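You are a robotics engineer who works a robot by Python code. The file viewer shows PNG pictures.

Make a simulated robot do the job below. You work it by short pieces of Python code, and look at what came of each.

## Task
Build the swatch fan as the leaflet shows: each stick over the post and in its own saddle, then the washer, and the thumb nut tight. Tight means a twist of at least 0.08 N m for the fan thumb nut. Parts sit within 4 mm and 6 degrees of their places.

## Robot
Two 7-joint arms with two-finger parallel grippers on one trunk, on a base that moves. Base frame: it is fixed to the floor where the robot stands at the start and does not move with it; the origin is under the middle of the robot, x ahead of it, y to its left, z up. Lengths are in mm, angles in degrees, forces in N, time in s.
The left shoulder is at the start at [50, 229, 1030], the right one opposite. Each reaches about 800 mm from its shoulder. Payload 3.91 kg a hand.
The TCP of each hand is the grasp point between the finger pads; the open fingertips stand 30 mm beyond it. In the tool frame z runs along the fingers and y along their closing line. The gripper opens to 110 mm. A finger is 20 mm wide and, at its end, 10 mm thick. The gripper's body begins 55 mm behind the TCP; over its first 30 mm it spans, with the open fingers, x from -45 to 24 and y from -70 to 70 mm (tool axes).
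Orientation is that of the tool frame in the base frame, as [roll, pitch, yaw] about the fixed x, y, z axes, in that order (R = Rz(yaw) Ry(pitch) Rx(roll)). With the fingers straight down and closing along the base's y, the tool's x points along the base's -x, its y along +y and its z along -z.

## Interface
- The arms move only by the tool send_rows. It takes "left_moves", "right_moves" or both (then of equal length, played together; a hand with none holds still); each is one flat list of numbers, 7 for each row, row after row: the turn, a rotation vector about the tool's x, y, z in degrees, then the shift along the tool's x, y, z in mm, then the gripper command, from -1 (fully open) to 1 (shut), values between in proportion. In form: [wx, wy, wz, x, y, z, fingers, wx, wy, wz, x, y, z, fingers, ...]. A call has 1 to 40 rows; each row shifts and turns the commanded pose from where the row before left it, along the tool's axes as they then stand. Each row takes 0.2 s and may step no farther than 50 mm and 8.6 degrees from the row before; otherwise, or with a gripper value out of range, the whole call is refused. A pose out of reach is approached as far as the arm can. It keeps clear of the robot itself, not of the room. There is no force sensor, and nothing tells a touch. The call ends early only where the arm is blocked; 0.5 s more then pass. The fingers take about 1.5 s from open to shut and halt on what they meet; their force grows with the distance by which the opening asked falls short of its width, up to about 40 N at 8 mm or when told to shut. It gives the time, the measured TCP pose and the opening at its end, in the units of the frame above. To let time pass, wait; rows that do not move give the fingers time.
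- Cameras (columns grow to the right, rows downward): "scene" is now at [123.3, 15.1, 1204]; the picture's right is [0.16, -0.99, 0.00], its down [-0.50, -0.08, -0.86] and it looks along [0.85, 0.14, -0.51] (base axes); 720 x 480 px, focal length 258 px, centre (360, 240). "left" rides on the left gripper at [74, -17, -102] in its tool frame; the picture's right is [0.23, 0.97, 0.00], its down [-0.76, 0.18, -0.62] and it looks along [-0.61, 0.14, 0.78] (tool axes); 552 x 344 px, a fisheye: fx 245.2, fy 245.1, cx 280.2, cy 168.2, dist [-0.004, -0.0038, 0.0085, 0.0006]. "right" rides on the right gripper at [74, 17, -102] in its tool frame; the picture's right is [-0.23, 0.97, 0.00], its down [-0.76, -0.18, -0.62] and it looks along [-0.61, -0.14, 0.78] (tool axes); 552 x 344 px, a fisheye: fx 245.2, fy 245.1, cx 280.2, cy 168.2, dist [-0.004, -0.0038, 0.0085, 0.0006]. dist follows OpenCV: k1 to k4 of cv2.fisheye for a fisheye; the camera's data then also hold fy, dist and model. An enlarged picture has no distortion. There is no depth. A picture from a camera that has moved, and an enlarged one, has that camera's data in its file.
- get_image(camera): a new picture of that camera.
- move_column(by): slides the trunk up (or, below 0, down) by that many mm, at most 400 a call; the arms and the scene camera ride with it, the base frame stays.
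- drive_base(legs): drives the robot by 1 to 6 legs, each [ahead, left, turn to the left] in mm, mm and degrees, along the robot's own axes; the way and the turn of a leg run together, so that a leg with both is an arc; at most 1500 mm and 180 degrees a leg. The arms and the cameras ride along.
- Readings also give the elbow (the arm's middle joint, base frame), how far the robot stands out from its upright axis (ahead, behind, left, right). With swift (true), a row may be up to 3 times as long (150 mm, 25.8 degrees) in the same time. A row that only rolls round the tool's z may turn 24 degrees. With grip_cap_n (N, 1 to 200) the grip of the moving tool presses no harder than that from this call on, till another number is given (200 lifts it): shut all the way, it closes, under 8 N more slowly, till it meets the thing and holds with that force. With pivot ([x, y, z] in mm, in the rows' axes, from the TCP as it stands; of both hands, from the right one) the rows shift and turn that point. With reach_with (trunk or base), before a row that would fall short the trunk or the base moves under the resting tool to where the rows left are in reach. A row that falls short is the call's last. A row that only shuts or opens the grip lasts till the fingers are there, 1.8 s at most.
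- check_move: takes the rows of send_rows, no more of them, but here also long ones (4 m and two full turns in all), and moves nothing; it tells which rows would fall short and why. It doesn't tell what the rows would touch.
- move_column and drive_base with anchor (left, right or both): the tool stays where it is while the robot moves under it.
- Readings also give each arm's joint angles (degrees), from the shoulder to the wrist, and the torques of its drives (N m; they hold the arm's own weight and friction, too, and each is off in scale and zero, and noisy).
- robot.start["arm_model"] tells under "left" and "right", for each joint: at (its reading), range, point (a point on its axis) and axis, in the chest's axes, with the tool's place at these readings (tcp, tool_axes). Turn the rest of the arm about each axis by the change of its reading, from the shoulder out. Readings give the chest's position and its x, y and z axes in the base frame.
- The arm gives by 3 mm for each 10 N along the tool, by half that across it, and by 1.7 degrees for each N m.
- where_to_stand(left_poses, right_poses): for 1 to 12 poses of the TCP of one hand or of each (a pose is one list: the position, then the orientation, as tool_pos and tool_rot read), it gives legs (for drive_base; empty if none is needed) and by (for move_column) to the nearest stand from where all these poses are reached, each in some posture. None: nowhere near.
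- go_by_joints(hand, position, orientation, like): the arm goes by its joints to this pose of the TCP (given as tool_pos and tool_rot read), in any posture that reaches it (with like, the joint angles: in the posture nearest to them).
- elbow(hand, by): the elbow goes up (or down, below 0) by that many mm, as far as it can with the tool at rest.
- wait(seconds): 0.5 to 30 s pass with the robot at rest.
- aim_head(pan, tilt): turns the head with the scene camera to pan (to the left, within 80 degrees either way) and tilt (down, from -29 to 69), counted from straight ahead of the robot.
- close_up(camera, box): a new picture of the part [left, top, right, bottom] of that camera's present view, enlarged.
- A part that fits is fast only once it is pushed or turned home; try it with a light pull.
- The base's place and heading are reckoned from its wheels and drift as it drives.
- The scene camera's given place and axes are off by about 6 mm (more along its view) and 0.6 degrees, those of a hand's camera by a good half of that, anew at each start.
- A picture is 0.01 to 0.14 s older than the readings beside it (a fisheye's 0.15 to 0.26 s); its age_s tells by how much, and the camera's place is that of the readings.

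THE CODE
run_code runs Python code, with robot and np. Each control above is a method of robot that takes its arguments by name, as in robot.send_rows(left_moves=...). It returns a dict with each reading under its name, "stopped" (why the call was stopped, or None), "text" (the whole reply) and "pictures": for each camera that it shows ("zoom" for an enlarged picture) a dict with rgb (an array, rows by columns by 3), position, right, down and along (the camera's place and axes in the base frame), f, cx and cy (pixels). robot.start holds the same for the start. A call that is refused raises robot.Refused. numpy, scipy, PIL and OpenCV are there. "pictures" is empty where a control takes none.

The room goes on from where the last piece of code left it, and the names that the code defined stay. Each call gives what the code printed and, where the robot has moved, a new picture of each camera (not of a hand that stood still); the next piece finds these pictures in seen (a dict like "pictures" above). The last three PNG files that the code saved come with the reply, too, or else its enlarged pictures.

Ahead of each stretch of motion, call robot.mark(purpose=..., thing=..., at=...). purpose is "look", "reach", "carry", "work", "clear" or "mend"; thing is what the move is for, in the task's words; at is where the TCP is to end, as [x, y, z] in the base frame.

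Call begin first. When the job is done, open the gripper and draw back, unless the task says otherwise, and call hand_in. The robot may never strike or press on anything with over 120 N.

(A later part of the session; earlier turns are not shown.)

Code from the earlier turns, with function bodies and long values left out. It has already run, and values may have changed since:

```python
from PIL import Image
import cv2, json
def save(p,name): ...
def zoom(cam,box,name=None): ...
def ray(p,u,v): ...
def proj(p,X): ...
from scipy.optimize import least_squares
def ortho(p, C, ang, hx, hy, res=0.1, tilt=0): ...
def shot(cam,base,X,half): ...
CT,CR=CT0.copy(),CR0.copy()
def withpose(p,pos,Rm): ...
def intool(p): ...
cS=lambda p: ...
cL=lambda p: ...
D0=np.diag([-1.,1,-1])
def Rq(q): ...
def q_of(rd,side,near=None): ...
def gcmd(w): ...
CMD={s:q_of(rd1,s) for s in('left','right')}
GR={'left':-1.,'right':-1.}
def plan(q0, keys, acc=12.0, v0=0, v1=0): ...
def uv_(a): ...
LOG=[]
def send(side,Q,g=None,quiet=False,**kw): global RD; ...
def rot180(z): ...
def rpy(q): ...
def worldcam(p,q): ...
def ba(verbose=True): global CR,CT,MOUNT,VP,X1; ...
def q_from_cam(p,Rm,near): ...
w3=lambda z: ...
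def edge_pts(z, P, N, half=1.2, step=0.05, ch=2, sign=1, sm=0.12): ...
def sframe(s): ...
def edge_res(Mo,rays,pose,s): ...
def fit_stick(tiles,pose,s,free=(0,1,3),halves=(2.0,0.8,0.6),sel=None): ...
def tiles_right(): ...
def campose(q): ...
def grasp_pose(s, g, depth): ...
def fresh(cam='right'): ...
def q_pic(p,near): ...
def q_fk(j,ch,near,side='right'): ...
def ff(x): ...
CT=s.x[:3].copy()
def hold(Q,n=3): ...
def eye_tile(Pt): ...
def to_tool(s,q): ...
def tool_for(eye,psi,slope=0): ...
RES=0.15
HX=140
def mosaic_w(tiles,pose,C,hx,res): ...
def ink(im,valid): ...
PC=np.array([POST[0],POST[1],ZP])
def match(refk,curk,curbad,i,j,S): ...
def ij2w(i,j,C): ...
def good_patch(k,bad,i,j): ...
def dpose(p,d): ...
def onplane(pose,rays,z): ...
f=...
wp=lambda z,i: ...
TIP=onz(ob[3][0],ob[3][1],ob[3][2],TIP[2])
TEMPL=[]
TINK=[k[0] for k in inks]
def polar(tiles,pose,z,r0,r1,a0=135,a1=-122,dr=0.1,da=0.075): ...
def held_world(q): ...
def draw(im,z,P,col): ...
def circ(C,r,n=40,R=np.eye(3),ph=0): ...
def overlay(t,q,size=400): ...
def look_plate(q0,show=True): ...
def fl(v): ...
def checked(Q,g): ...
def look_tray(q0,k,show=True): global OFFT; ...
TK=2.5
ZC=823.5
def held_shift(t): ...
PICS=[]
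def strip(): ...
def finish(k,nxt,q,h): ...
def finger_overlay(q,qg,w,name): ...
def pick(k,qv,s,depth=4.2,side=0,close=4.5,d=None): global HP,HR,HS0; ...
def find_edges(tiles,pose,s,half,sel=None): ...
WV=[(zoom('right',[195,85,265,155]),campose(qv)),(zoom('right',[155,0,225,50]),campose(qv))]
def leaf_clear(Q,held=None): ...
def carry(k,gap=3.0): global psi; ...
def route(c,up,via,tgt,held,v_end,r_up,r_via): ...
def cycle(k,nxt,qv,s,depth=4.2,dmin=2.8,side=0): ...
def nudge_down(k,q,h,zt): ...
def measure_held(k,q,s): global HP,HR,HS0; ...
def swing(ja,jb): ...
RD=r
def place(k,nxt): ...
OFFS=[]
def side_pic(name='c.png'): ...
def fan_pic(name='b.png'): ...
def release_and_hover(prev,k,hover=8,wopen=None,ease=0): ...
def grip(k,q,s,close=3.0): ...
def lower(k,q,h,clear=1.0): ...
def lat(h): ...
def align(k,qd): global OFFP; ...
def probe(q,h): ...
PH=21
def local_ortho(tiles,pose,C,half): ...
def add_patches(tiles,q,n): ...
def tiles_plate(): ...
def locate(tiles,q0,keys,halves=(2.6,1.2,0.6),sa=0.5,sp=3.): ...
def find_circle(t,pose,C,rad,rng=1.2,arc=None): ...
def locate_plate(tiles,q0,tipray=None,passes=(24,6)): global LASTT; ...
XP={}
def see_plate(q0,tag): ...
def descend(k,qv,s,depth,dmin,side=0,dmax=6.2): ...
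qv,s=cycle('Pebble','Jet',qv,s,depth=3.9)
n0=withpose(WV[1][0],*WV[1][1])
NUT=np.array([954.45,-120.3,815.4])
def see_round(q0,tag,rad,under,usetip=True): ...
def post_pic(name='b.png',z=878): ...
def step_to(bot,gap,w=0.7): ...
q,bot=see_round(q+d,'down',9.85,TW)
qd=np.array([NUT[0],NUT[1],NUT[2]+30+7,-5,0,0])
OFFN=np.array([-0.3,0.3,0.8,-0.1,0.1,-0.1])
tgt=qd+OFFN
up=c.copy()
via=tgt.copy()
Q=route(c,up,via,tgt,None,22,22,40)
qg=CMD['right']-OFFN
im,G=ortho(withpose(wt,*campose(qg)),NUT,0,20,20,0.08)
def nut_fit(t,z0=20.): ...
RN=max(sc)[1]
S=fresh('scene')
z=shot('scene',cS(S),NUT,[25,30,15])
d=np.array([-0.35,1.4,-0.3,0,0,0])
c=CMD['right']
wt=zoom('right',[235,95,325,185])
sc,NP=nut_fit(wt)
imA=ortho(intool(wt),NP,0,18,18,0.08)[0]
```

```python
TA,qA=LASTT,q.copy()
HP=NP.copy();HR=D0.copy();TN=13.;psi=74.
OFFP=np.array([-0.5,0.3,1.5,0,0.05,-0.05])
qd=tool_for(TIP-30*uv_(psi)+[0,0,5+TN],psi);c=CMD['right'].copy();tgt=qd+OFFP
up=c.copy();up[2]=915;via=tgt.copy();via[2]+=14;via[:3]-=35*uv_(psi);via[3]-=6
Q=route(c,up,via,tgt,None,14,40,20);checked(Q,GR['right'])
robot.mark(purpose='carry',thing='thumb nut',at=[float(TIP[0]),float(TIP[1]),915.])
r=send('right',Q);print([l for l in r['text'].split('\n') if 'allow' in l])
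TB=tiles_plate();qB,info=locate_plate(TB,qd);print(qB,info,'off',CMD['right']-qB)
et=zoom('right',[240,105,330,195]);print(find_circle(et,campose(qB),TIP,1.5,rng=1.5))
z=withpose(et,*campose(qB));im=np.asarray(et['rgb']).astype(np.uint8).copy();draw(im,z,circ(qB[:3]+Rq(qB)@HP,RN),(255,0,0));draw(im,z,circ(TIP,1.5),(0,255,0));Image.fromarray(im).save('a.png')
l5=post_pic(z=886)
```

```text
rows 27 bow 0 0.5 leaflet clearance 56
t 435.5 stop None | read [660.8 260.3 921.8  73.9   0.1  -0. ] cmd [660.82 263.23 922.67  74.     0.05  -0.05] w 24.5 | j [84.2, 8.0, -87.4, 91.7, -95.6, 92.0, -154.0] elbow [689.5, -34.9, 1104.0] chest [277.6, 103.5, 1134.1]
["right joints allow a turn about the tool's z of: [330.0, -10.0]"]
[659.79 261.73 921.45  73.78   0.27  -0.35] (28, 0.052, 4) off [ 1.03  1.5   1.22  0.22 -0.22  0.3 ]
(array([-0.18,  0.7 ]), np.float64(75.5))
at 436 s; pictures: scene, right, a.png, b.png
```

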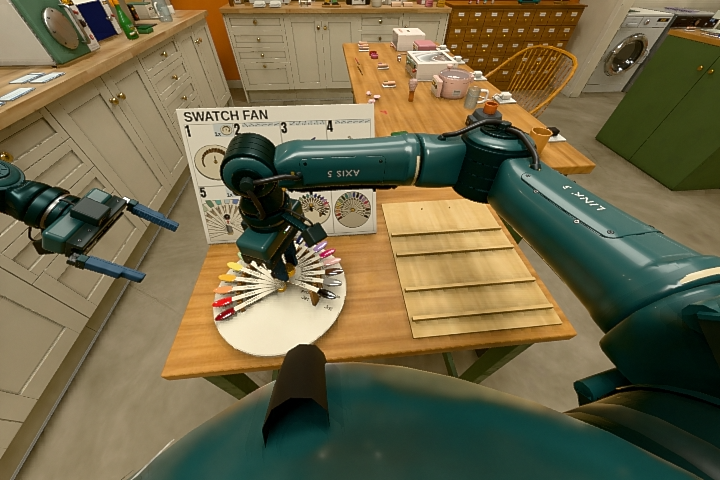

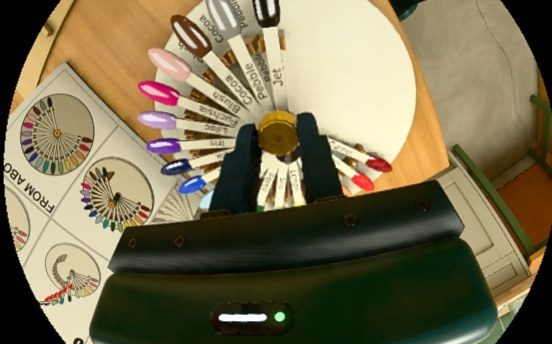

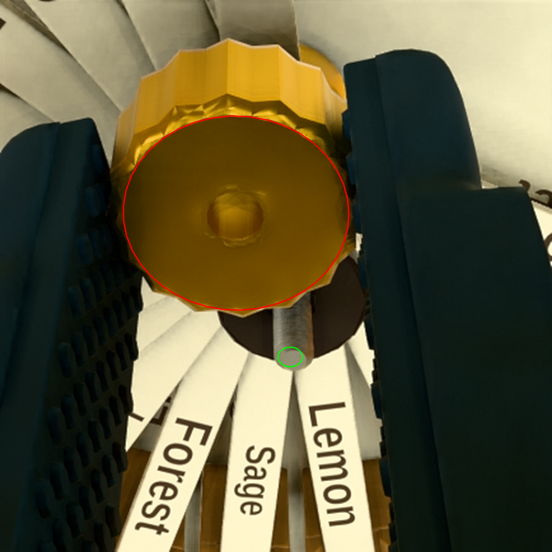

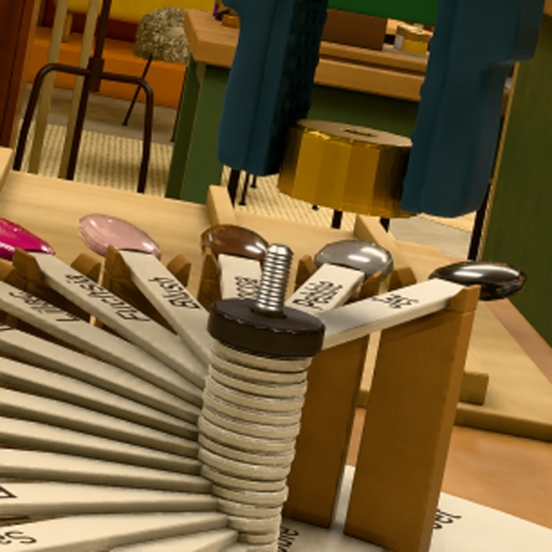

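```python
def xp_rays(tiles,q,S=8):
    pose=campose(q);out={}
    for key,(C,g) in XP.items():
        im=local_ortho(tiles,pose,C,PH+S)
        if im is None: continue
        c=cv2.matchTemplate(im[...,:2].mean(-1).astype(np.float32),g,cv2.TM_CCOEFF_NORMED);a,b=np.unravel_index(c.argmax(),c.shape)
        if c[a,b]<0.88 or a in(0,2*S) or b in(0,2*S): continue
        da=0.5*(c[a-1,b]-c[a+1,b])/(c[a-1,b]-2*c[a,b]+c[a+1,b]);db=0.5*(c[a,b-1]-c[a,b+1])/(c[a,b-1]-2*c[a,b]+c[a,b+1])
        out[key]=(C+RES*np.array([b+db-S,-(a+da-S),0])-pose[0])@pose[1]
    return out
def letter_rays(tiles,q,S=8):
    pose=campose(q);k,bad=ink(*mosaic_w(tiles,pose,PC,HX,RES));W=[];Rr=[]
    for i,j,a in TEMPL:
        m=match(TINK[a],k,bad,i,j,S)
        if m: W.append(ij2w(i,j,PC));Rr.append((ij2w(*m,PC)-pose[0])@pose[1])
    return np.array(W).reshape(-1,3),np.array(Rr).reshape(-1,3)
TB2=TB+[zoom('right',[245,140,325,215]),zoom('right',[190,40,300,150]),zoom('right',[300,110,400,200]),zoom('right',[170,90,260,190])]
add_patches(TB2,qB,18)
rA,rB=xp_rays(TA,qA),xp_rays(TB2,qB);com=[k for k in rA if k in rB];lA,lB=letter_rays(TA,qA),letter_rays(TB2,qB);print(len(rA),len(rB),len(com),len(lA[0]),len(lB[0]))
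def tip_ray(t,q,rng=1.2):
    p=campose(q);dt,sc=find_circle(t,p,TIP,1.5,rng=rng);print('tip',dt,sc);return (TIP+np.r_[dt,0]-p[0])@p[1]
im,G=ortho(withpose(et,*campose(qB)),TIP,0,6,6,0.03);cv2.circle(im,(200,200),50,(0,255,0),1);Image.fromarray(im).save('a.png')
tA=tip_ray(TA[1] if False else sorted([t for t in TA if local_ortho([t],campose(qA),TIP,20) is not None],key=lambda t:-t['f'])[0],qA,0.6);tB=tip_ray(et,qB)
RA=np.array([rA[k] for k in com]);RB=np.array([rB[k] for k in com]);I=np.array([k[0] for k in com]);Rr_=np.array([k[1] for k in com])
zmod=lambda x,i,r_:ZC+TK*(i+1)+x[0]+x[1]*(i-9)/9+x[2]*(r_-60)/60
tiltB=q_of(RD,'right')[4:]+[-0.08,0.1]
def f(x):
    a,b=campose(qA+x[:6]),campose(qB+x[6:12]);z=zmod(x[12:],I,Rr_)
    return np.r_[((onplane(a,RA,z)-onplane(b,RB,z))/0.12).ravel(),((onplane(a,lA[1],PC[2])-lA[0][:,:2])/0.07).ravel(),((onplane(b,lB[1],PC[2])-lB[0][:,:2])/0.07).ravel(),
        (onplane(a,tA[None],TIP[2])[0]-TIP[:2])/0.04,(onplane(b,tB[None],TIP[2])[0]-TIP[:2])/0.1,x[:6]/[.7,.7,.7,.2,.2,.2],((qB+x[6:12])[4:]-tiltB)/0.2,x[12:]/[1,0.7,0.7]]
s=least_squares(f,np.zeros(15),loss='soft_l1');print(s.x[:6],s.x[6:12],s.x[12:],np.median(np.abs(s.fun)),'\nqB',qB+s.x[6:12],s.fun[-15:-11])
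```

```text
71 60 32 9 4
Traceback (most recent call last):
  File "code89", line 24, in <module>
    tA=tip_ray(TA[1] if False else sorted([t for t in TA if local_ortho([t],campose(qA),TIP,20) is not None],key=lambda t:-t['f'])[0],qA,0.6);tB=tip_ray(et,qB)
                                   ~~~~~~~~~~~~~~~~~~~~~~~~~~~~~~~~~~~~~~~~~~~~~~~~~~~~~~~~~~~~~~~~~~~~~~~~~~~~~~~~~~~~~~~~~~~~~~~^^^
IndexError: list index out of range
at 436 s; pictures: a.png
```

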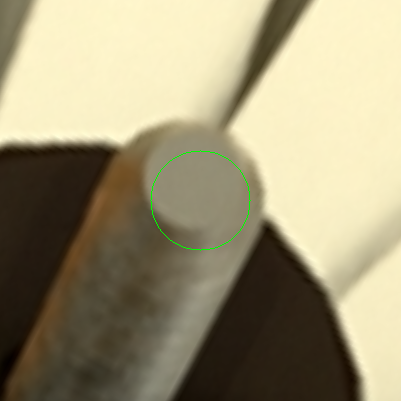

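```python
pA=campose(qA);tA=(TIP-pA[0])@pA[1];tB=tip_ray(et,qB)
RA=np.array([rA[k] for k in com]);RB=np.array([rB[k] for k in com]);I=np.array([k[0] for k in com]);Rr_=np.array([k[1] for k in com])
zmod=lambda x,i,r_:ZC+TK*(i+1)+x[0]+x[1]*(i-9)/9+x[2]*(r_-60)/60
tiltB=q_of(RD,'right')[4:]+[-0.08,0.1]
def f(x):
    a,b=campose(qA+x[:6]),campose(qB+x[6:12]);z=zmod(x[12:],I,Rr_)
    return np.r_[((onplane(a,RA,z)-onplane(b,RB,z))/0.12).ravel(),((onplane(a,lA[1],PC[2])-lA[0][:,:2])/0.07).ravel(),((onplane(b,lB[1],PC[2])-lB[0][:,:2])/0.07).ravel(),
        (onplane(a,tA[None],TIP[2])[0]-TIP[:2])/0.04,(onplane(b,tB[None],TIP[2])[0]-TIP[:2])/0.07,x[:6]/[.7,.7,.7,.2,.2,.2],((qB+x[6:12])[4:]-tiltB)/0.2,x[12:]/[1,0.7,0.7]]
s=least_squares(f,np.zeros(15));s=least_squares(f,s.x,loss='soft_l1');print(s.x[:6],s.x[6:12],s.x[12:],np.median(np.abs(s.fun)),'\nqB',qB+s.x[6:12],s.fun[-15:-11])
qA2,qB2=qA+s.x[:6],qB+s.x[6:12];a,b=campose(qA2),campose(qB2);XN={}
for key,(C,g) in XP.items():
    z=zmod(s.x[12:],*key);xy=[onplane(p,r_[key][None],z)[0] for p,r_ in((a,rA),(b,rB)) if key in r_]
    if xy: XN[key]=(np.r_[np.mean(xy,0),z],g)
XP=XN;ZMOD=s.x[12:].copy();print(len(XP));q,info=locate_plate(TB2,qB2);print(q,info,'off',CMD['right']-q)
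Image.fromarray(PICS[-1][::8,::8]).save('a.png')
```

```text
tip [-0.16  0.68] 75.6
[ 0.01 -0.27 -0.37  0.12  0.09  0.12] [ 0.65 -0.43 -0.69  0.07 -0.12  0.37] [-0.58 -0.56  0.2 ] 0.25004413689041866 
qB [660.44 261.3  920.76  73.85   0.15   0.02] [ 0.08 -0.01  0.31 -0.24]
99
[660.44 261.3  920.76  73.85   0.15   0.03] (64, 0.006, 4) off [ 0.38  1.93  1.91  0.15 -0.1  -0.08]
at 436 s; pictures: a.png
```

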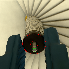

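```python
TN=12.
def tiles_plate():
    return [zoom('right',b) for b in([110,0,230,110],[200,0,330,120],[130,70,260,190],[270,0,390,110],[280,70,400,190],[330,0,450,130],[245,140,325,215])]
def see_nut(q0,tag,fit=True):
    global HP
    T=tiles_plate();q,info=locate_plate(T,q0);et=zoom('right',[235,95,325,185])
    if fit: sc,NPn=nut_fit(et,HP[2])
    else: sc,NPn=0,HP
    R=Rq(q);bot=q[:3]+R@(HP+[0,0,TN])
    print(tag,'underside-tip',bot-TIP,'psi',round(q[3],2),'tilt',q[4:],info,'off',(CMD['right']-q)[:3],'nut in tool',NPn,sc)
    z=intool(et);im=np.asarray(et['rgb']).astype(np.uint8).copy();draw(im,z,circ(HP,RN),(255,0,0));PICS.append(im)
    OFFS.append((CMD['right']-q)[:3]);return q,bot
OFFS[:]=[np.array([0.2,1.1,1.8]),(CMD['right']-q)[:3]]
bot=q[:3]+Rq(q)@(HP+[0,0,TN]);d=step_to(bot,2.4);c=CMD['right'];print(d)
send('right',hold(plan(c,[(c+d,0,8)],acc=3),3),quiet=True)
q,bot=see_nut(q+d,'over')
if np.hypot(*(bot-TIP)[:2])>0.75:
    d=step_to(bot,2.0);c=CMD['right'];send('right',hold(np.array([c+0.6*d,c+d]),3),quiet=True);q,bot=see_nut(q+d,'trim')
Image.fromarray(PICS[-1][::2,::2]).save('a.png');l5=post_pic(z=886)
```

```text
[ 9.12 30.26 -3.23  0.    0.    0.  ]
over underside-tip [-0.72  0.16  2.06] psi 73.85 tilt [0.16 0.07] (70, 0.017, 10) off [1.   1.49 2.21] nut in tool [ 2.34  0.3  17.  ] 122.7
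at 438 s; pictures: scene, right, a.png, b.png
```

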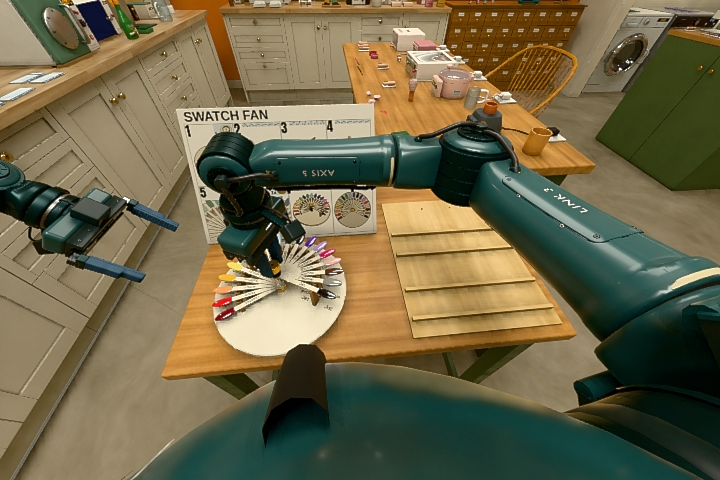

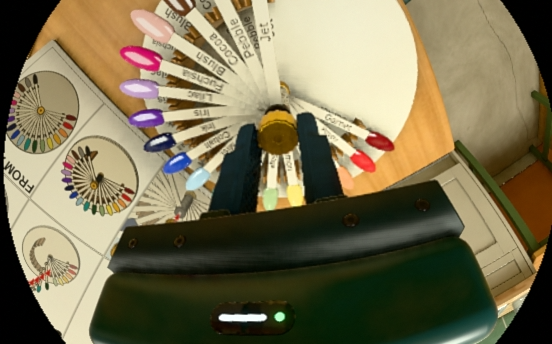

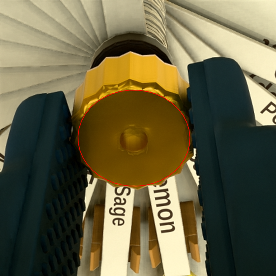

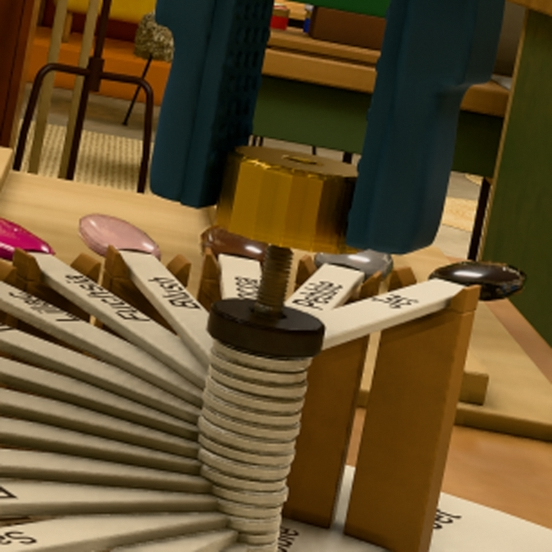

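```python
def side_ortho(l,C,hx=20,hz=20,res=0.06):
    o=np.array(l['position']);n=(o-C)*[1,1,0];n/=np.linalg.norm(n);u=np.array([-n[1],n[0],0])
    xs=np.arange(-hx,hx,res);zs=np.arange(hz,-hz,-res);G=C+xs[None,:,None]*u+zs[:,None,None]*np.array([0,0,1.])
    uv=proj(l,G.reshape(-1,3)).reshape(*G.shape[:2],2).astype(np.float32);return cv2.remap(np.asarray(l['rgb']).astype(np.uint8),uv[...,0],uv[...,1],cv2.INTER_CUBIC),u
def on_vert(l,u_,v_):
    o,d=ray(l,551-u_,551-v_);n=(o-TIP)*[1,1,0];n/=np.linalg.norm(n);return o+d*((TIP-o)@n)/(d@n)
A_=on_vert(l5,280,247.5);B_=on_vert(l5,300,159);print(A_,B_,B_-A_)
print('model top-tip',q[:3]+Rq(q)@HP-TIP)
im,u=side_ortho(l5,A_);im=np.clip(im.astype(float)*1.5,0,255).astype(np.uint8)
cv2.line(im,(333,0),(333,666),(255,0,0),1)
for zz in range(-15,20,5): cv2.line(im,(325,int(333-zz/0.06)),(341,int(333-zz/0.06)),(0,255,0),1)
Image.fromarray(im).save('a.png');print(u)
```

```text
[668.89 291.1  890.05] [668.29 291.08 905.61] [-0.59 -0.02 15.56]
model top-tip [-0.69  0.19 14.06]
[-1.   -0.03  0.  ]
at 438 s; pictures: a.png
```

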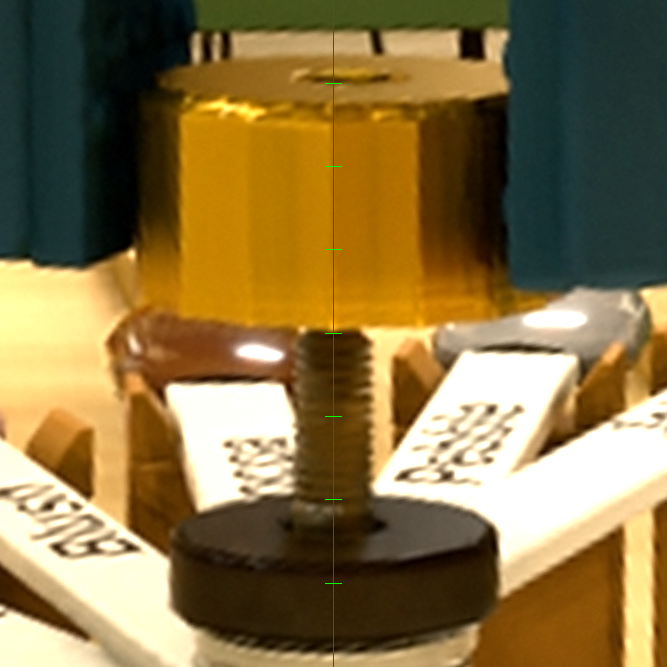

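```python
HP=np.array([1.25,0.08,19.3]);TN=13.;TIPL=A_.copy()
def side_view(name='b.png'):
    L5=fresh('left');l=shot('left',L5,[669,291,884],[22,10,16]);im,u=side_ortho(l,TIPL,20,22,0.08);im=np.clip(im.astype(float)*1.4,0,255).astype(np.uint8)
    cv2.line(im,(250,0),(250,60),(255,0,0),1);cv2.line(im,(250,480),(250,550),(255,0,0),1)
    for zz in range(-20,21,2): cv2.line(im,(246 if zz%10 else 240,int(275-zz/0.08)),(254 if zz%10 else 260,int(275-zz/0.08)),(0,255,0),1)
    if name: Image.fromarray(im).save(name)
    return im
bot=q[:3]+Rq(q)@(HP+[0,0,TN]);print(bot-TIP)
d=np.array([0.85,0.3,-0.8,0,0,0]);c=CMD['right']
send('right',hold(np.array([c+0.6*d,c+d]),3),quiet=True);q,bot=see_nut(q+d,'trim',fit=False)
if np.hypot(*(bot-TIP)[:2])<0.75:
    d=np.array([0,0,TIP[2]-2.5-bot[2],0,0,0]);c=CMD['right']
    r=send('right',hold(np.array([c+d*f for f in(0.2,0.45,0.7,0.9,1)]),3));q,bot=see_nut(q+d,'set',fit=False);print(r['right_joint torques'])
Image.fromarray(PICS[-1][::2,::2]).save('a.png');im=side_view()
```

```text
[-1.01 -0.36  2.02]
trim underside-tip [-1.06 -0.39  3.  ] psi 73.83 tilt [0.15 0.07] (73, 0.018, 13) off [1.91 1.82 0.42] nut in tool [ 1.25  0.08 19.3 ] 0
at 439 s; pictures: scene, a.png, b.png
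```

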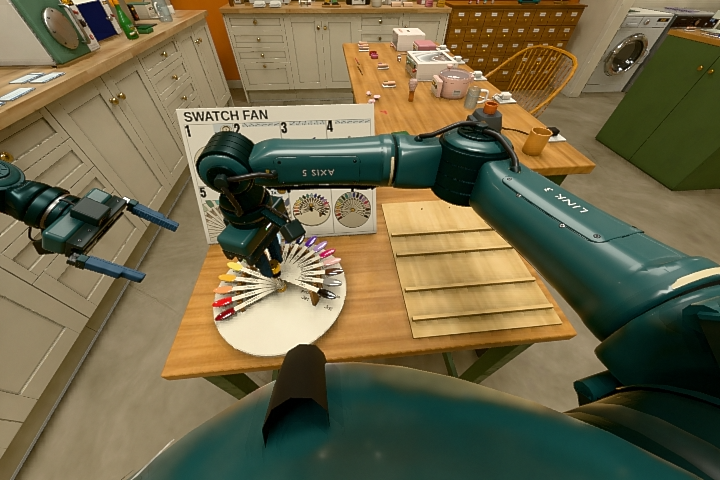

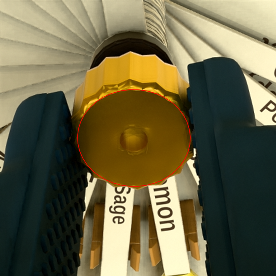

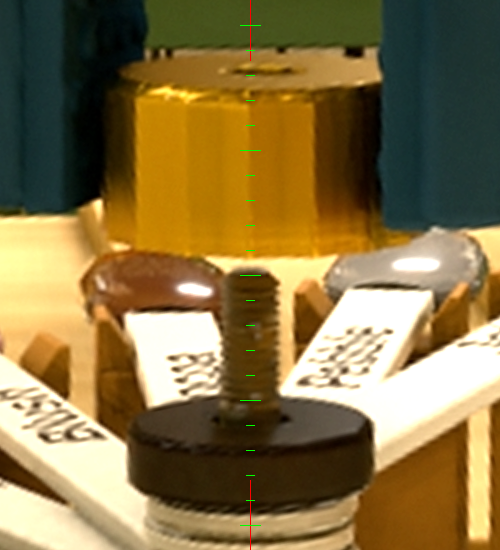

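```python
d=np.array([0.6,0.0,-0.6,0,0,0]);c=CMD['right']
send('right',hold(np.array([c+0.6*d,c+d]),3),quiet=True);q,bot=see_nut(q+d,'trim',fit=False)
if np.hypot(*(bot-TIP)[:2])<0.8:
    d=np.array([0,0,TIP[2]-2.5-bot[2]+np.mean(OFFS,0)[2]-OFFS[-1][2],0,0,0]);c=CMD['right'];print(d)
    r=send('right',hold(np.array([c+d*f for f in(0.2,0.45,0.7,0.9,1)]),3));q,bot=see_nut(q+d,'set',fit=False);print(r['right_joint torques'])
Image.fromarray(PICS[-1][::2,::2]).save('a.png');im=side_view()
```

```text
trim underside-tip [-0.21  0.63  1.52] psi 73.85 tilt [0.17 0.08] (76, 0.018, 12) off [1.65 0.79 1.3 ] nut in tool [ 1.25  0.08 19.3 ] 0
[ 0.    0.   -3.79  0.    0.    0.  ]
t 441.5 stop None | read [669.1 293.3 915.2  73.9   0.    0. ] cmd [671.39 293.79 914.24  74.     0.05  -0.05] w 24.5 | j [83.9, 2.2, -88.1, 82.4, -96.2, 90.9, -157.3] elbow [683.4, -8.4, 1103.2] chest [277.6, 103.5, 1134.1]
set underside-tip [-0.1   0.58 -2.5 ] psi 73.83 tilt [0.17 0.08] (76, 0.019, 12) off [1.54 0.84 1.53] nut in tool [ 1.25  0.08 19.3 ] 0
[12.77, -0.71, 6.27, 0.68, 0.05, 0.0, -0.02]
at 442 s; pictures: scene, right, a.png, b.png
```

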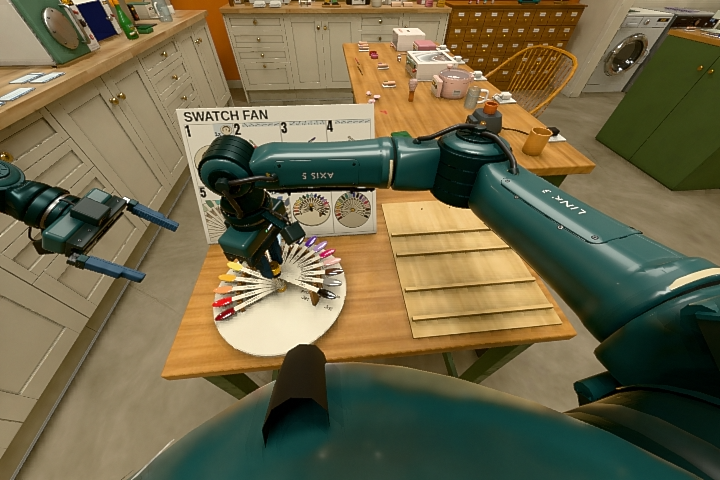

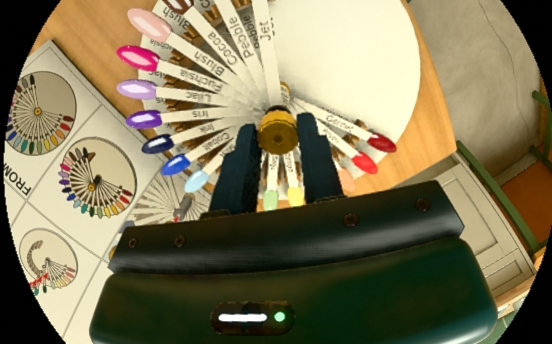

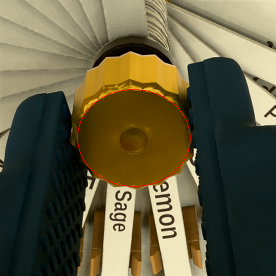

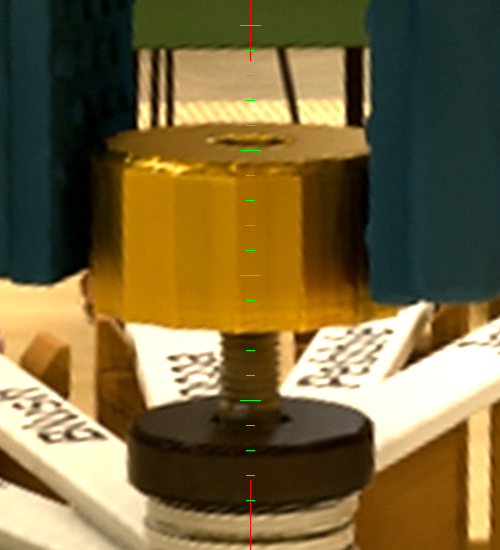

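```python
d=np.array([0,0,-2.5,0,0,0]);c=CMD['right']
r=send('right',hold(np.array([c+d*f for f in(0.3,0.65,1)]),3));q,bot=see_nut(q+d,'lower',fit=False);print(r['right_joint torques'])
Image.fromarray(PICS[-1][::2,::2]).save('a.png');im=side_view()
```

```text
t 442.8 stop None | read [670.5 293.7 913.4  74.    0.2   0.1] cmd [671.39 293.79 911.74  74.     0.05  -0.05] w 24.5 | j [83.7, 2.2, -88.2, 82.1, -96.2, 90.8, -157.7] elbow [687.0, -6.4, 1102.1] chest [277.3, 103.4, 1134.1]
lower underside-tip [ 0.59  0.32 -4.29] psi 73.87 tilt [0.23 0.21] (75, 0.019, 12) off [0.77 1.09 0.81] nut in tool [ 1.25  0.08 19.3 ] 0
[13.4, 0.52, 6.14, 0.24, -0.45, 0.01, -0.03]
at 443 s; pictures: scene, a.png, b.png
```

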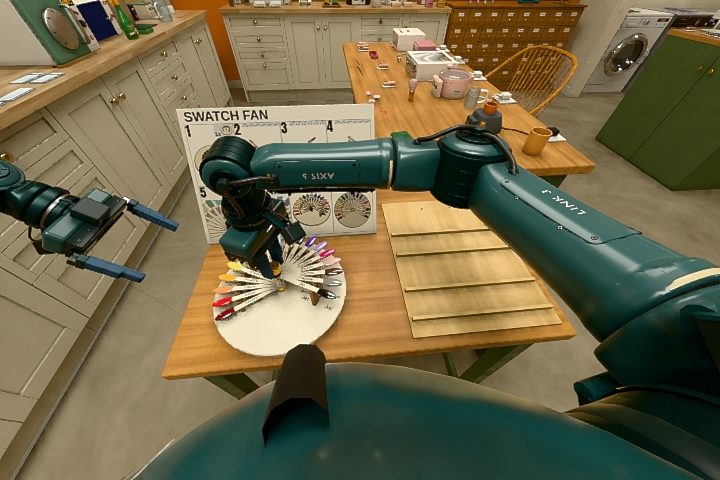

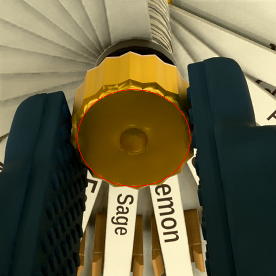

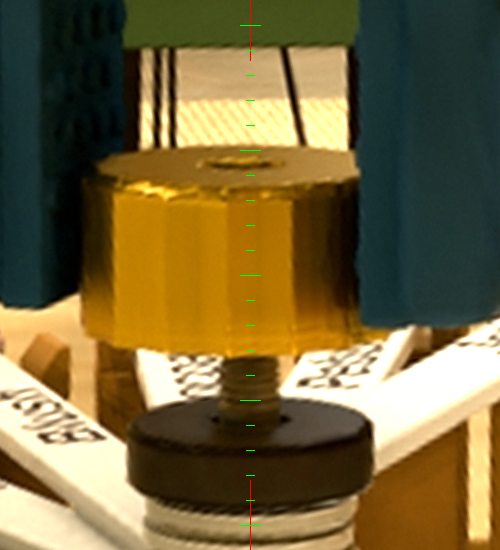

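```python
d=np.array([-0.5,-0.2,-2.5,0,0,0]);c=CMD['right']
r=send('right',hold(np.array([c+d*f for f in(0.3,0.65,1)]),3));q,bot=see_nut(q+d,'lower',fit=False);print(r['right_joint torques'])
Image.fromarray(PICS[-1][::2,::2]).save('a.png');im=side_view()
```

```text
t 444.1 stop None | read [669.5 293.  911.2  73.9   0.1   0. ] cmd [670.89 293.59 909.24  74.     0.05  -0.05] w 24.5 | j [83.5, 2.2, -88.4, 82.4, -96.5, 90.5, -157.5] elbow [681.0, -8.0, 1101.7] chest [277.3, 103.4, 1134.1]
lower underside-tip [-0.08  0.06 -6.56] psi 73.84 tilt [0.16 0.02] (73, 0.022, 10) off [1.05 1.16 0.58] nut in tool [ 1.25  0.08 19.3 ] 0
[12.63, -0.42, 5.48, 0.03, -0.24, -0.12, -0.04]
at 444 s; pictures: scene, a.png, b.png
```

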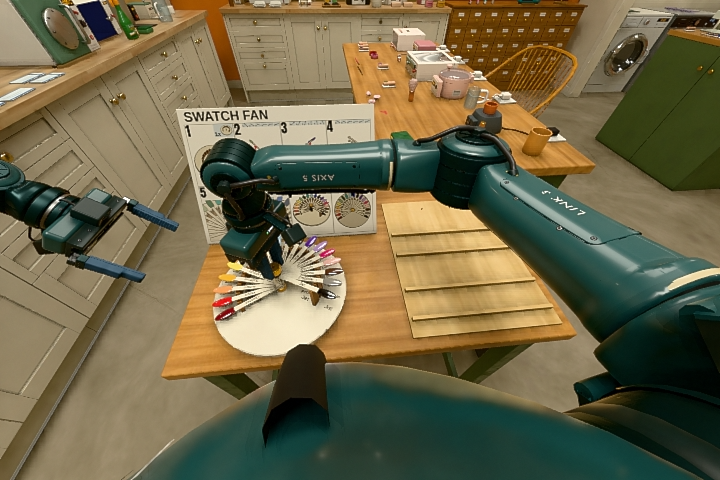

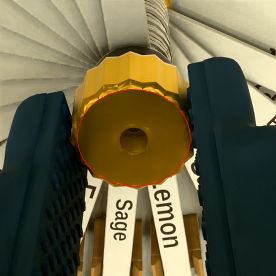

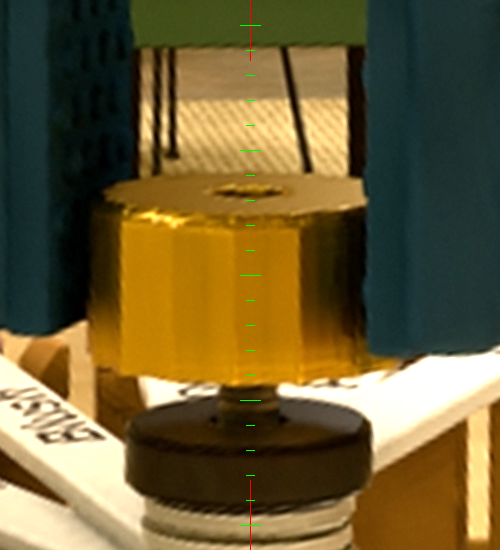

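```python
def turn_rows(c,dpsi,dz,hp,step=20.,acc=8.):
    n=np.abs(dpsi);a=plan(np.zeros(6),[(np.array([n,0,0,0,0,0.]),0,step)],acc=acc)[:,0]*np.sign(dpsi)
    P0=c[:3]+Rq(c)@np.array([hp[0],hp[1],0]);Q=[]
    for x in a:
        q=c.copy();q[3]+=x;q[:3]=P0+[0,0,dz*x/dpsi]-Rq(q)@np.array([hp[0],hp[1],0]);Q.append(q)
    return np.array(Q)
robot.mark(purpose='work',thing='thumb nut',at=[float(TIP[0]),float(TIP[1]),904.])
c=CMD['right'].copy();Q=hold(turn_rows(c,-144,-1.5,HP[:2],step=16),3);print(len(Q))
r=send('right',Q,swift=True);print(r['right_joint torques'])
q,bot=see_nut(CMD['right']-np.r_[1,1.2,1,0,0,0],'turn',fit=False)
Image.fromarray(PICS[-1][::2,::2]).save('a.png');im=side_view()
```

```text
14
t 447.0 stop None | read [669.2 291.3 910.4 -70.1   0.1  -0. ] cmd [670.82 291.21 907.74 -70.     0.05  -0.05] w 24.5 | j [79.2, 2.4, -83.1, 83.0, -101.4, 94.8, -14.1] elbow [682.2, -7.3, 1077.8] chest [276.5, 102.7, 1132.8]
[11.59, -0.69, 4.99, 0.96, -0.13, -0.24, -0.02]
turn underside-tip [ 0.12 -0.11 -6.98] psi -70.06 tilt [0.05 0.1 ] (86, 0.012, 6) off [ 0.94  1.45 -0.49] nut in tool [ 1.25  0.08 19.3 ] 0
at 447 s; pictures: scene, right, a.png, b.png
```

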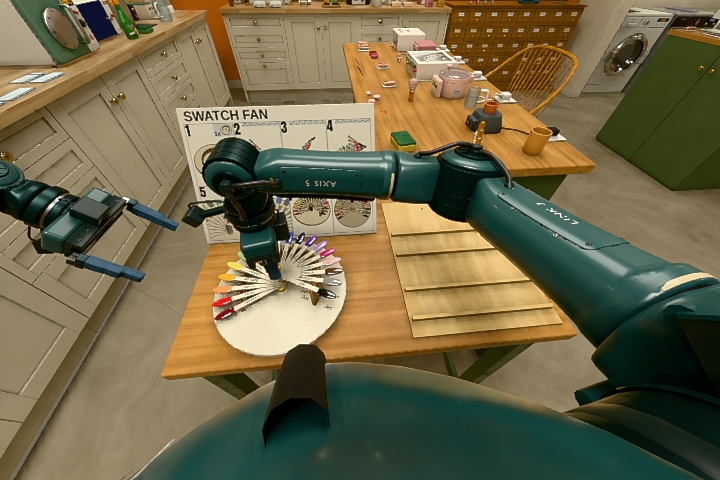

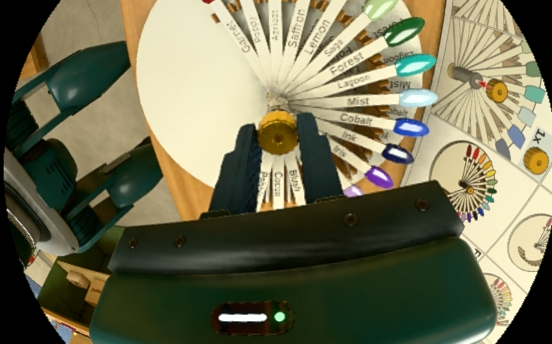

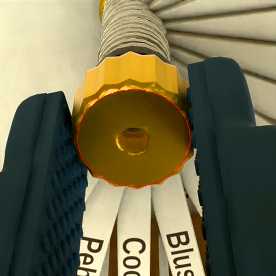

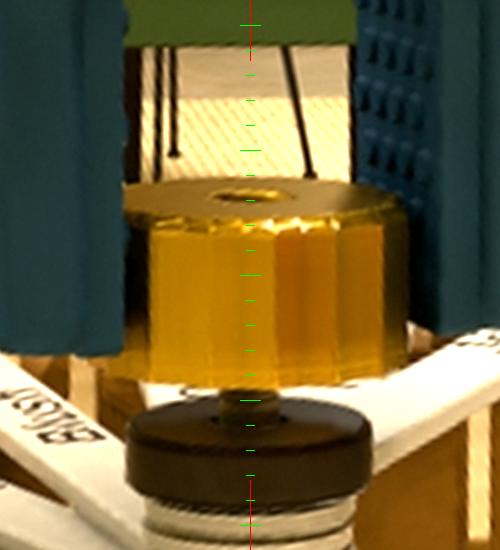

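```python
c=CMD['right'].copy();Q=hold(turn_rows(c,-180,0,HP[:2],step=22,acc=10),1)
r=send('right',Q,swift=True);print(r['right_joint torques'])
axis_cmd=np.array([TIP[0]+1.05,TIP[1]+1.4])
def unwind(z,w=31.,to=78.):
    c=CMD['right'].copy();send('right',c[None],gcmd(w),quiet=True)
    a=plan(np.zeros(6),[(np.array([to-c[3],0,0,0,0,0.]),0,23.5)],acc=12)[:,0];Q=np.tile(c,(len(a),1));Q[:,3]+=a
    f=np.clip(a/60,0,1)[:,None];Q[:,:3]=c[:3]*(1-f)+np.r_[axis_cmd,z]*f
    return send('right',hold(Q,2),swift=True)
r=unwind(908.6);print(r['right_joint torques'])
T=tiles_plate();q,info=locate_plate(T,CMD['right']-np.r_[1.05,1.4,1.3,0,0,0]);print('hand',q,'axis miss',q[:2]-TIP[:2],info)
im=side_view();Image.fromarray(np.asarray(zoom('right',[235,95,325,185])['rgb'])[::2,::2]).save('a.png')
```

```text
t 449.5 stop None | read [ 668.3  293.1  910.  -249.9    0.1   -0.1] cmd [ 670.12  293.62  907.74 -250.      0.05   -0.05] w 24.5 | j [70.2, 0.1, -72.6, 82.6, -112.7, 103.6, 163.0] elbow [667.0, -1.2, 1035.5] chest [277.1, 103.1, 1137.5]
[11.34, -1.74, 5.23, 2.35, -0.08, 0.04, 0.0]
t 453.8 stop None | read [668.9 292.7 909.7  78.2   0.    0. ] cmd [670.51 292.51 908.6   78.     0.05  -0.05] w 31.5 | j [84.7, 2.4, -90.4, 82.8, -95.3, 88.8, -161.3] elbow [683.0, -8.0, 1105.4] chest [277.3, 103.1, 1137.5]
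[13.19, -0.58, 6.66, 0.92, 0.11, 0.13, 0.01]
hand [668.76 292.   907.34  78.26   0.06  -0.13] axis miss [-0.7   0.88] (75, 0.023, 9)
at 454 s; pictures: scene, right, b.png, a.png
```

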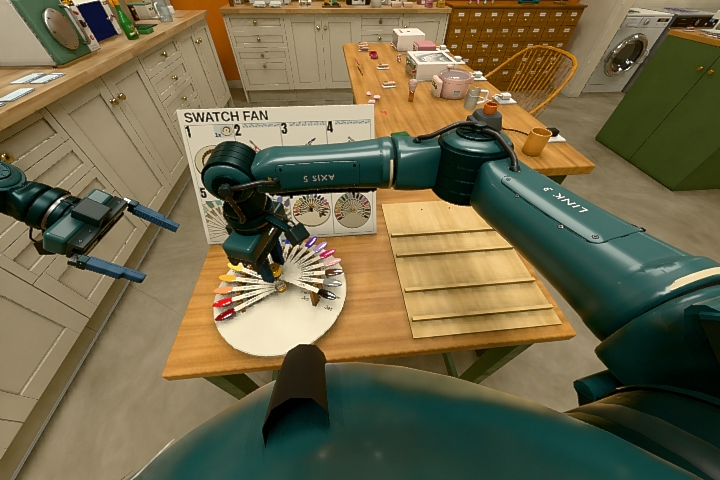

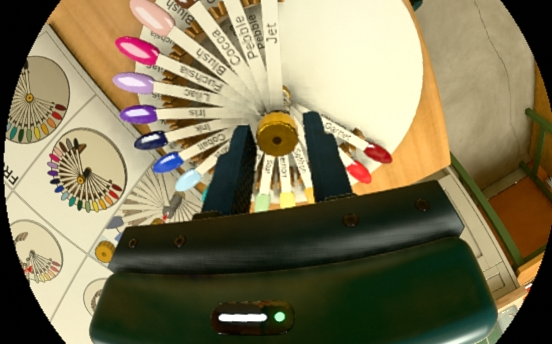

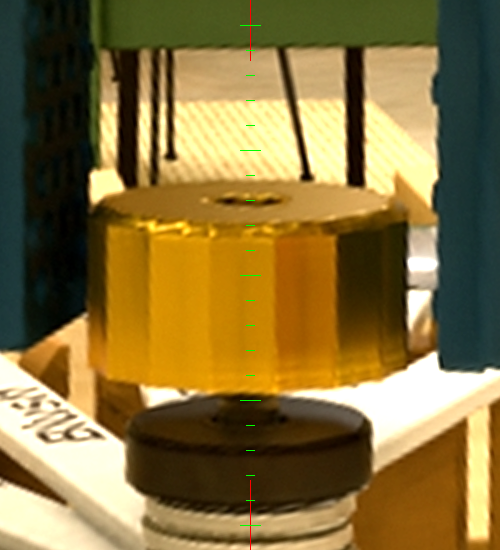

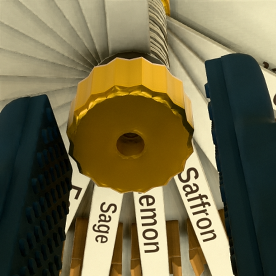

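```python
axis_cmd=np.array([TIP[0]+1.4,TIP[1]+0.95])
def close_on(w=22.):
    c=CMD['right'].copy();t=c.copy();t[:2]=axis_cmd
    return send('right',np.array([t,t,t]),gcmd(w),quiet=True)
def stroke(deg=328):
    c=CMD['right'].copy();Q=turn_rows(c,-deg,-0.8*deg/360,(0,0),step=22,acc=11)
    r=send('right',Q,swift=True,quiet=True);print('stroke end: psi',round(q_of(r,'right',CMD['right'][3])[3],1),'width',r['right_width'],'torques',r['right_joint torques']);return r
def unwind(z=None,w=31.,to=78.,settle=0):
    c=CMD['right'].copy();send('right',c[None],gcmd(w),quiet=True)
    a=plan(np.zeros(6),[(np.array([to-c[3],0,0,0,0,0.]),0,23.5)],acc=12)[:,0];Q=np.tile(c,(len(a),1));Q[:,3]+=a
    f=np.clip(a/60,0,1)[:,None];Q[:,:3]=c[:3]*(1-f)+np.r_[axis_cmd,c[2] if z is None else z]*f
    return send('right',hold(Q,settle),swift=True,quiet=True)
ims=[]
for i in range(3):
    close_on();r=stroke();assert abs(r['right_joint torques'][6])<0.12
    r=unwind(settle=2 if i==2 else 0)
T=tiles_plate();q,info=locate_plate(T,CMD['right']-np.r_[1.4,0.95,1.3,0,0,0]);print('hand',q,'axis miss',q[:2]-TIP[:2],info)
im=side_view();z=fan_pic('a.png')
```

```text
stroke end: psi -249.7 width 24.9 torques [15.35, -3.02, 7.37, 2.56, -0.12, -0.44, -0.11]
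stroke end: psi -249.8 width 24.8 torques [14.25, -0.37, 6.8, 2.05, -0.56, 0.58, 0.03]
stroke end: psi -249.5 width 24.7 torques [15.0, -1.99, 7.39, 2.7, 0.08, 0.17, 0.0]
hand [669.54 290.83 906.98  78.6   -0.15  -0.01] axis miss [ 0.08 -0.29] (75, 0.025, 9)
at 484 s; pictures: scene, b.png, a.png
```

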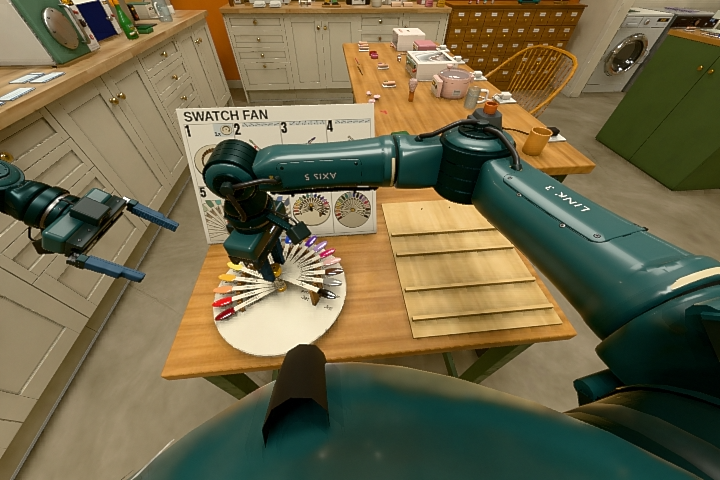

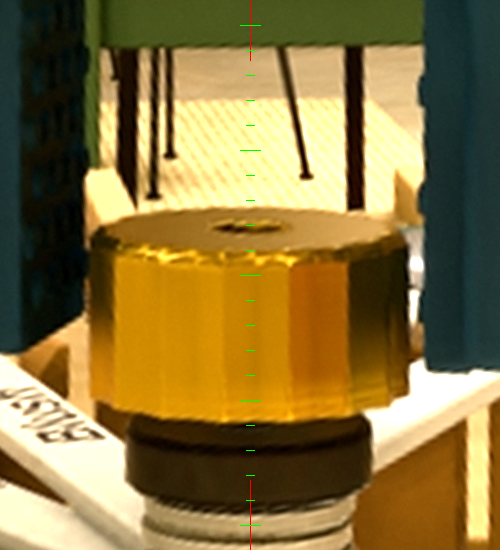

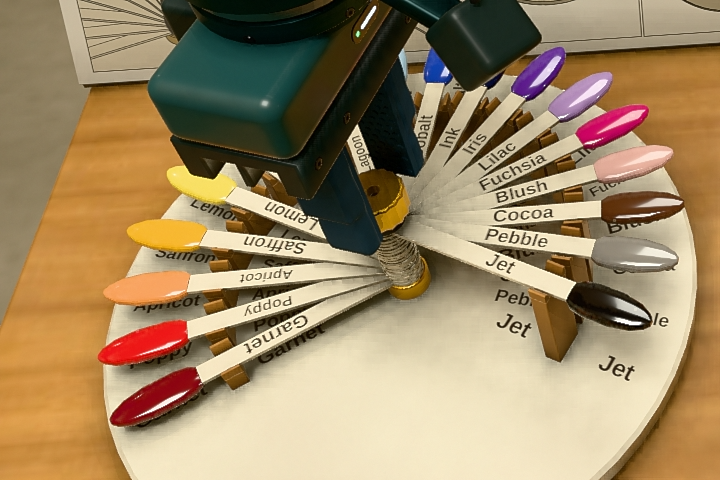

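```python
def close_on(w=22.,dz=0):
    c=CMD['right'].copy();t=c.copy();t[:2]=axis_cmd;t[2]+=dz
    return send('right',np.array([t,t,t]),gcmd(w),quiet=True)
for i in range(2):
    close_on(dz=-0.6 if i==0 else 0);r=stroke();assert abs(r['right_joint torques'][6])<0.14
    r=unwind(settle=2 if i==1 else 0)
T=tiles_plate();q,info=locate_plate(T,CMD['right']-np.r_[1.4,0.95,1.0,0,0,0]);print('hand',q,'cmd',CMD['right'],'axis miss',q[:2]-TIP[:2],info)
im=side_view();Image.fromarray(np.asarray(zoom('right',[235,95,325,185])['rgb'])[::2,::2]).save('a.png')
```

```text
stroke end: psi -249.3 width 25.4 torques [13.38, -2.01, 5.56, 1.64, 0.01, 0.14, 0.08]
stroke end: psi -249.6 width 25.4 torques [13.06, -2.07, 6.16, 1.57, -0.5, -0.21, 0.11]
hand [668.81 290.11 905.96  79.03  -0.44  -0.6 ] cmd [670.86 292.06 904.36  78.     0.05  -0.05] axis miss [-0.64 -1.  ] (73, 0.04, 8)
at 502 s; pictures: scene, b.png, a.png
```

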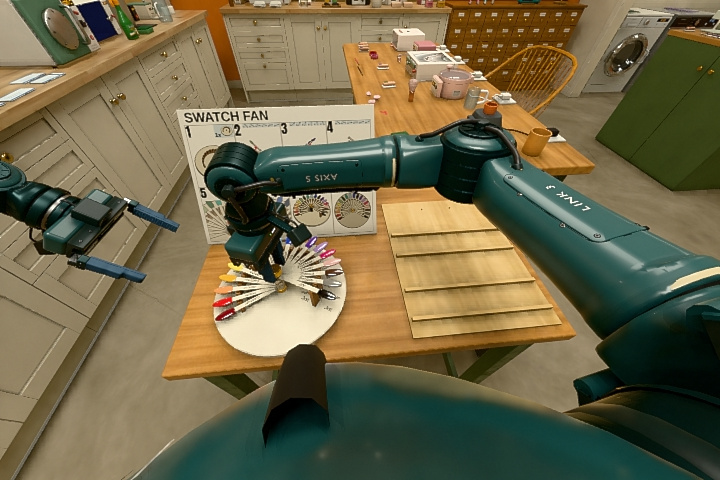

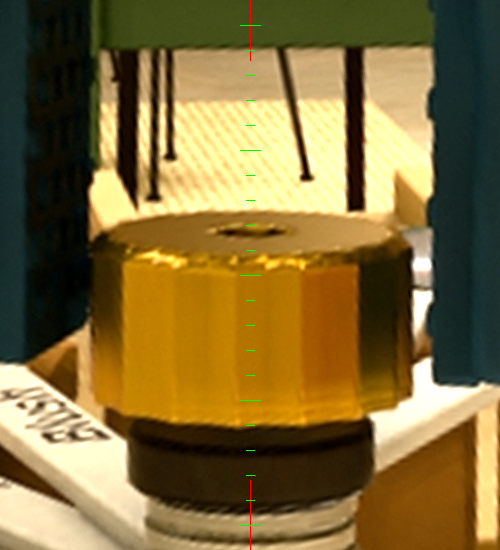

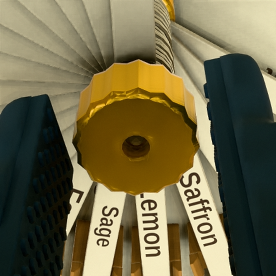

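```python
print('reading',q_of(RD,'right',78),'vision',q)
for l in LOG[-19:]: print(l[1][:4],l[2][3].round(1),end=' | ')
L5=fresh('left');l=shot('left',L5,[669,291,860],[30,10,40]);Image.fromarray(rot180(l)).save('a.png')
z2=fan_pic('b.png')
ims=[ortho(cS(p),[669,291,826],0,190,190,0.4)[0] for p in(z,z2)]
Image.fromarray(np.dstack([ims[0][...,1],ims[1][...,1],ims[1][...,1]])).save('c.png')
```

```text
reading [668.8 290.5 908.4  78.6  -0.3  -0.4] vision [668.81 290.11 905.96  79.03  -0.44  -0.6 ]
[ 670.86  292.06  907.87 -250.  ] -249.7 | [ 670.86  292.06  907.87 -250.  ] -249.7 | [670.86 292.06 907.87  78.  ] 78.4 | [670.86 292.06 907.87  78.  ] 78.4 | [ 670.86  292.06  907.14 -250.  ] -249.8 | [ 670.86  292.06  907.14 -250.  ] -249.7 | [670.86 292.06 907.14  78.  ] 78.3 | [670.86 292.06 907.14  78.  ] 78.3 | [ 670.86  292.06  906.41 -250.  ] -249.5 | [ 670.86  292.06  906.41 -250.  ] -249.5 | [670.86 292.06 906.41  78.  ] 78.6 | [670.86 292.06 905.81  78.  ] 78.6 | [ 670.86  292.06  905.08 -250.  ] -249.3 | [ 670.86  292.06  905.08 -250.  ] -249.3 | [670.86 292.06 905.08  78.  ] 78.7 | [670.86 292.06 905.08  78.  ] 78.5 | [ 670.86  292.06  904.36 -250.  ] -249.6 | [ 670.86  292.06  904.36 -250.  ] -249.6 | [670.86 292.06 904.36  78.  ] 78.6 |
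at 502 s; pictures: a.png, b.png, c.png
```

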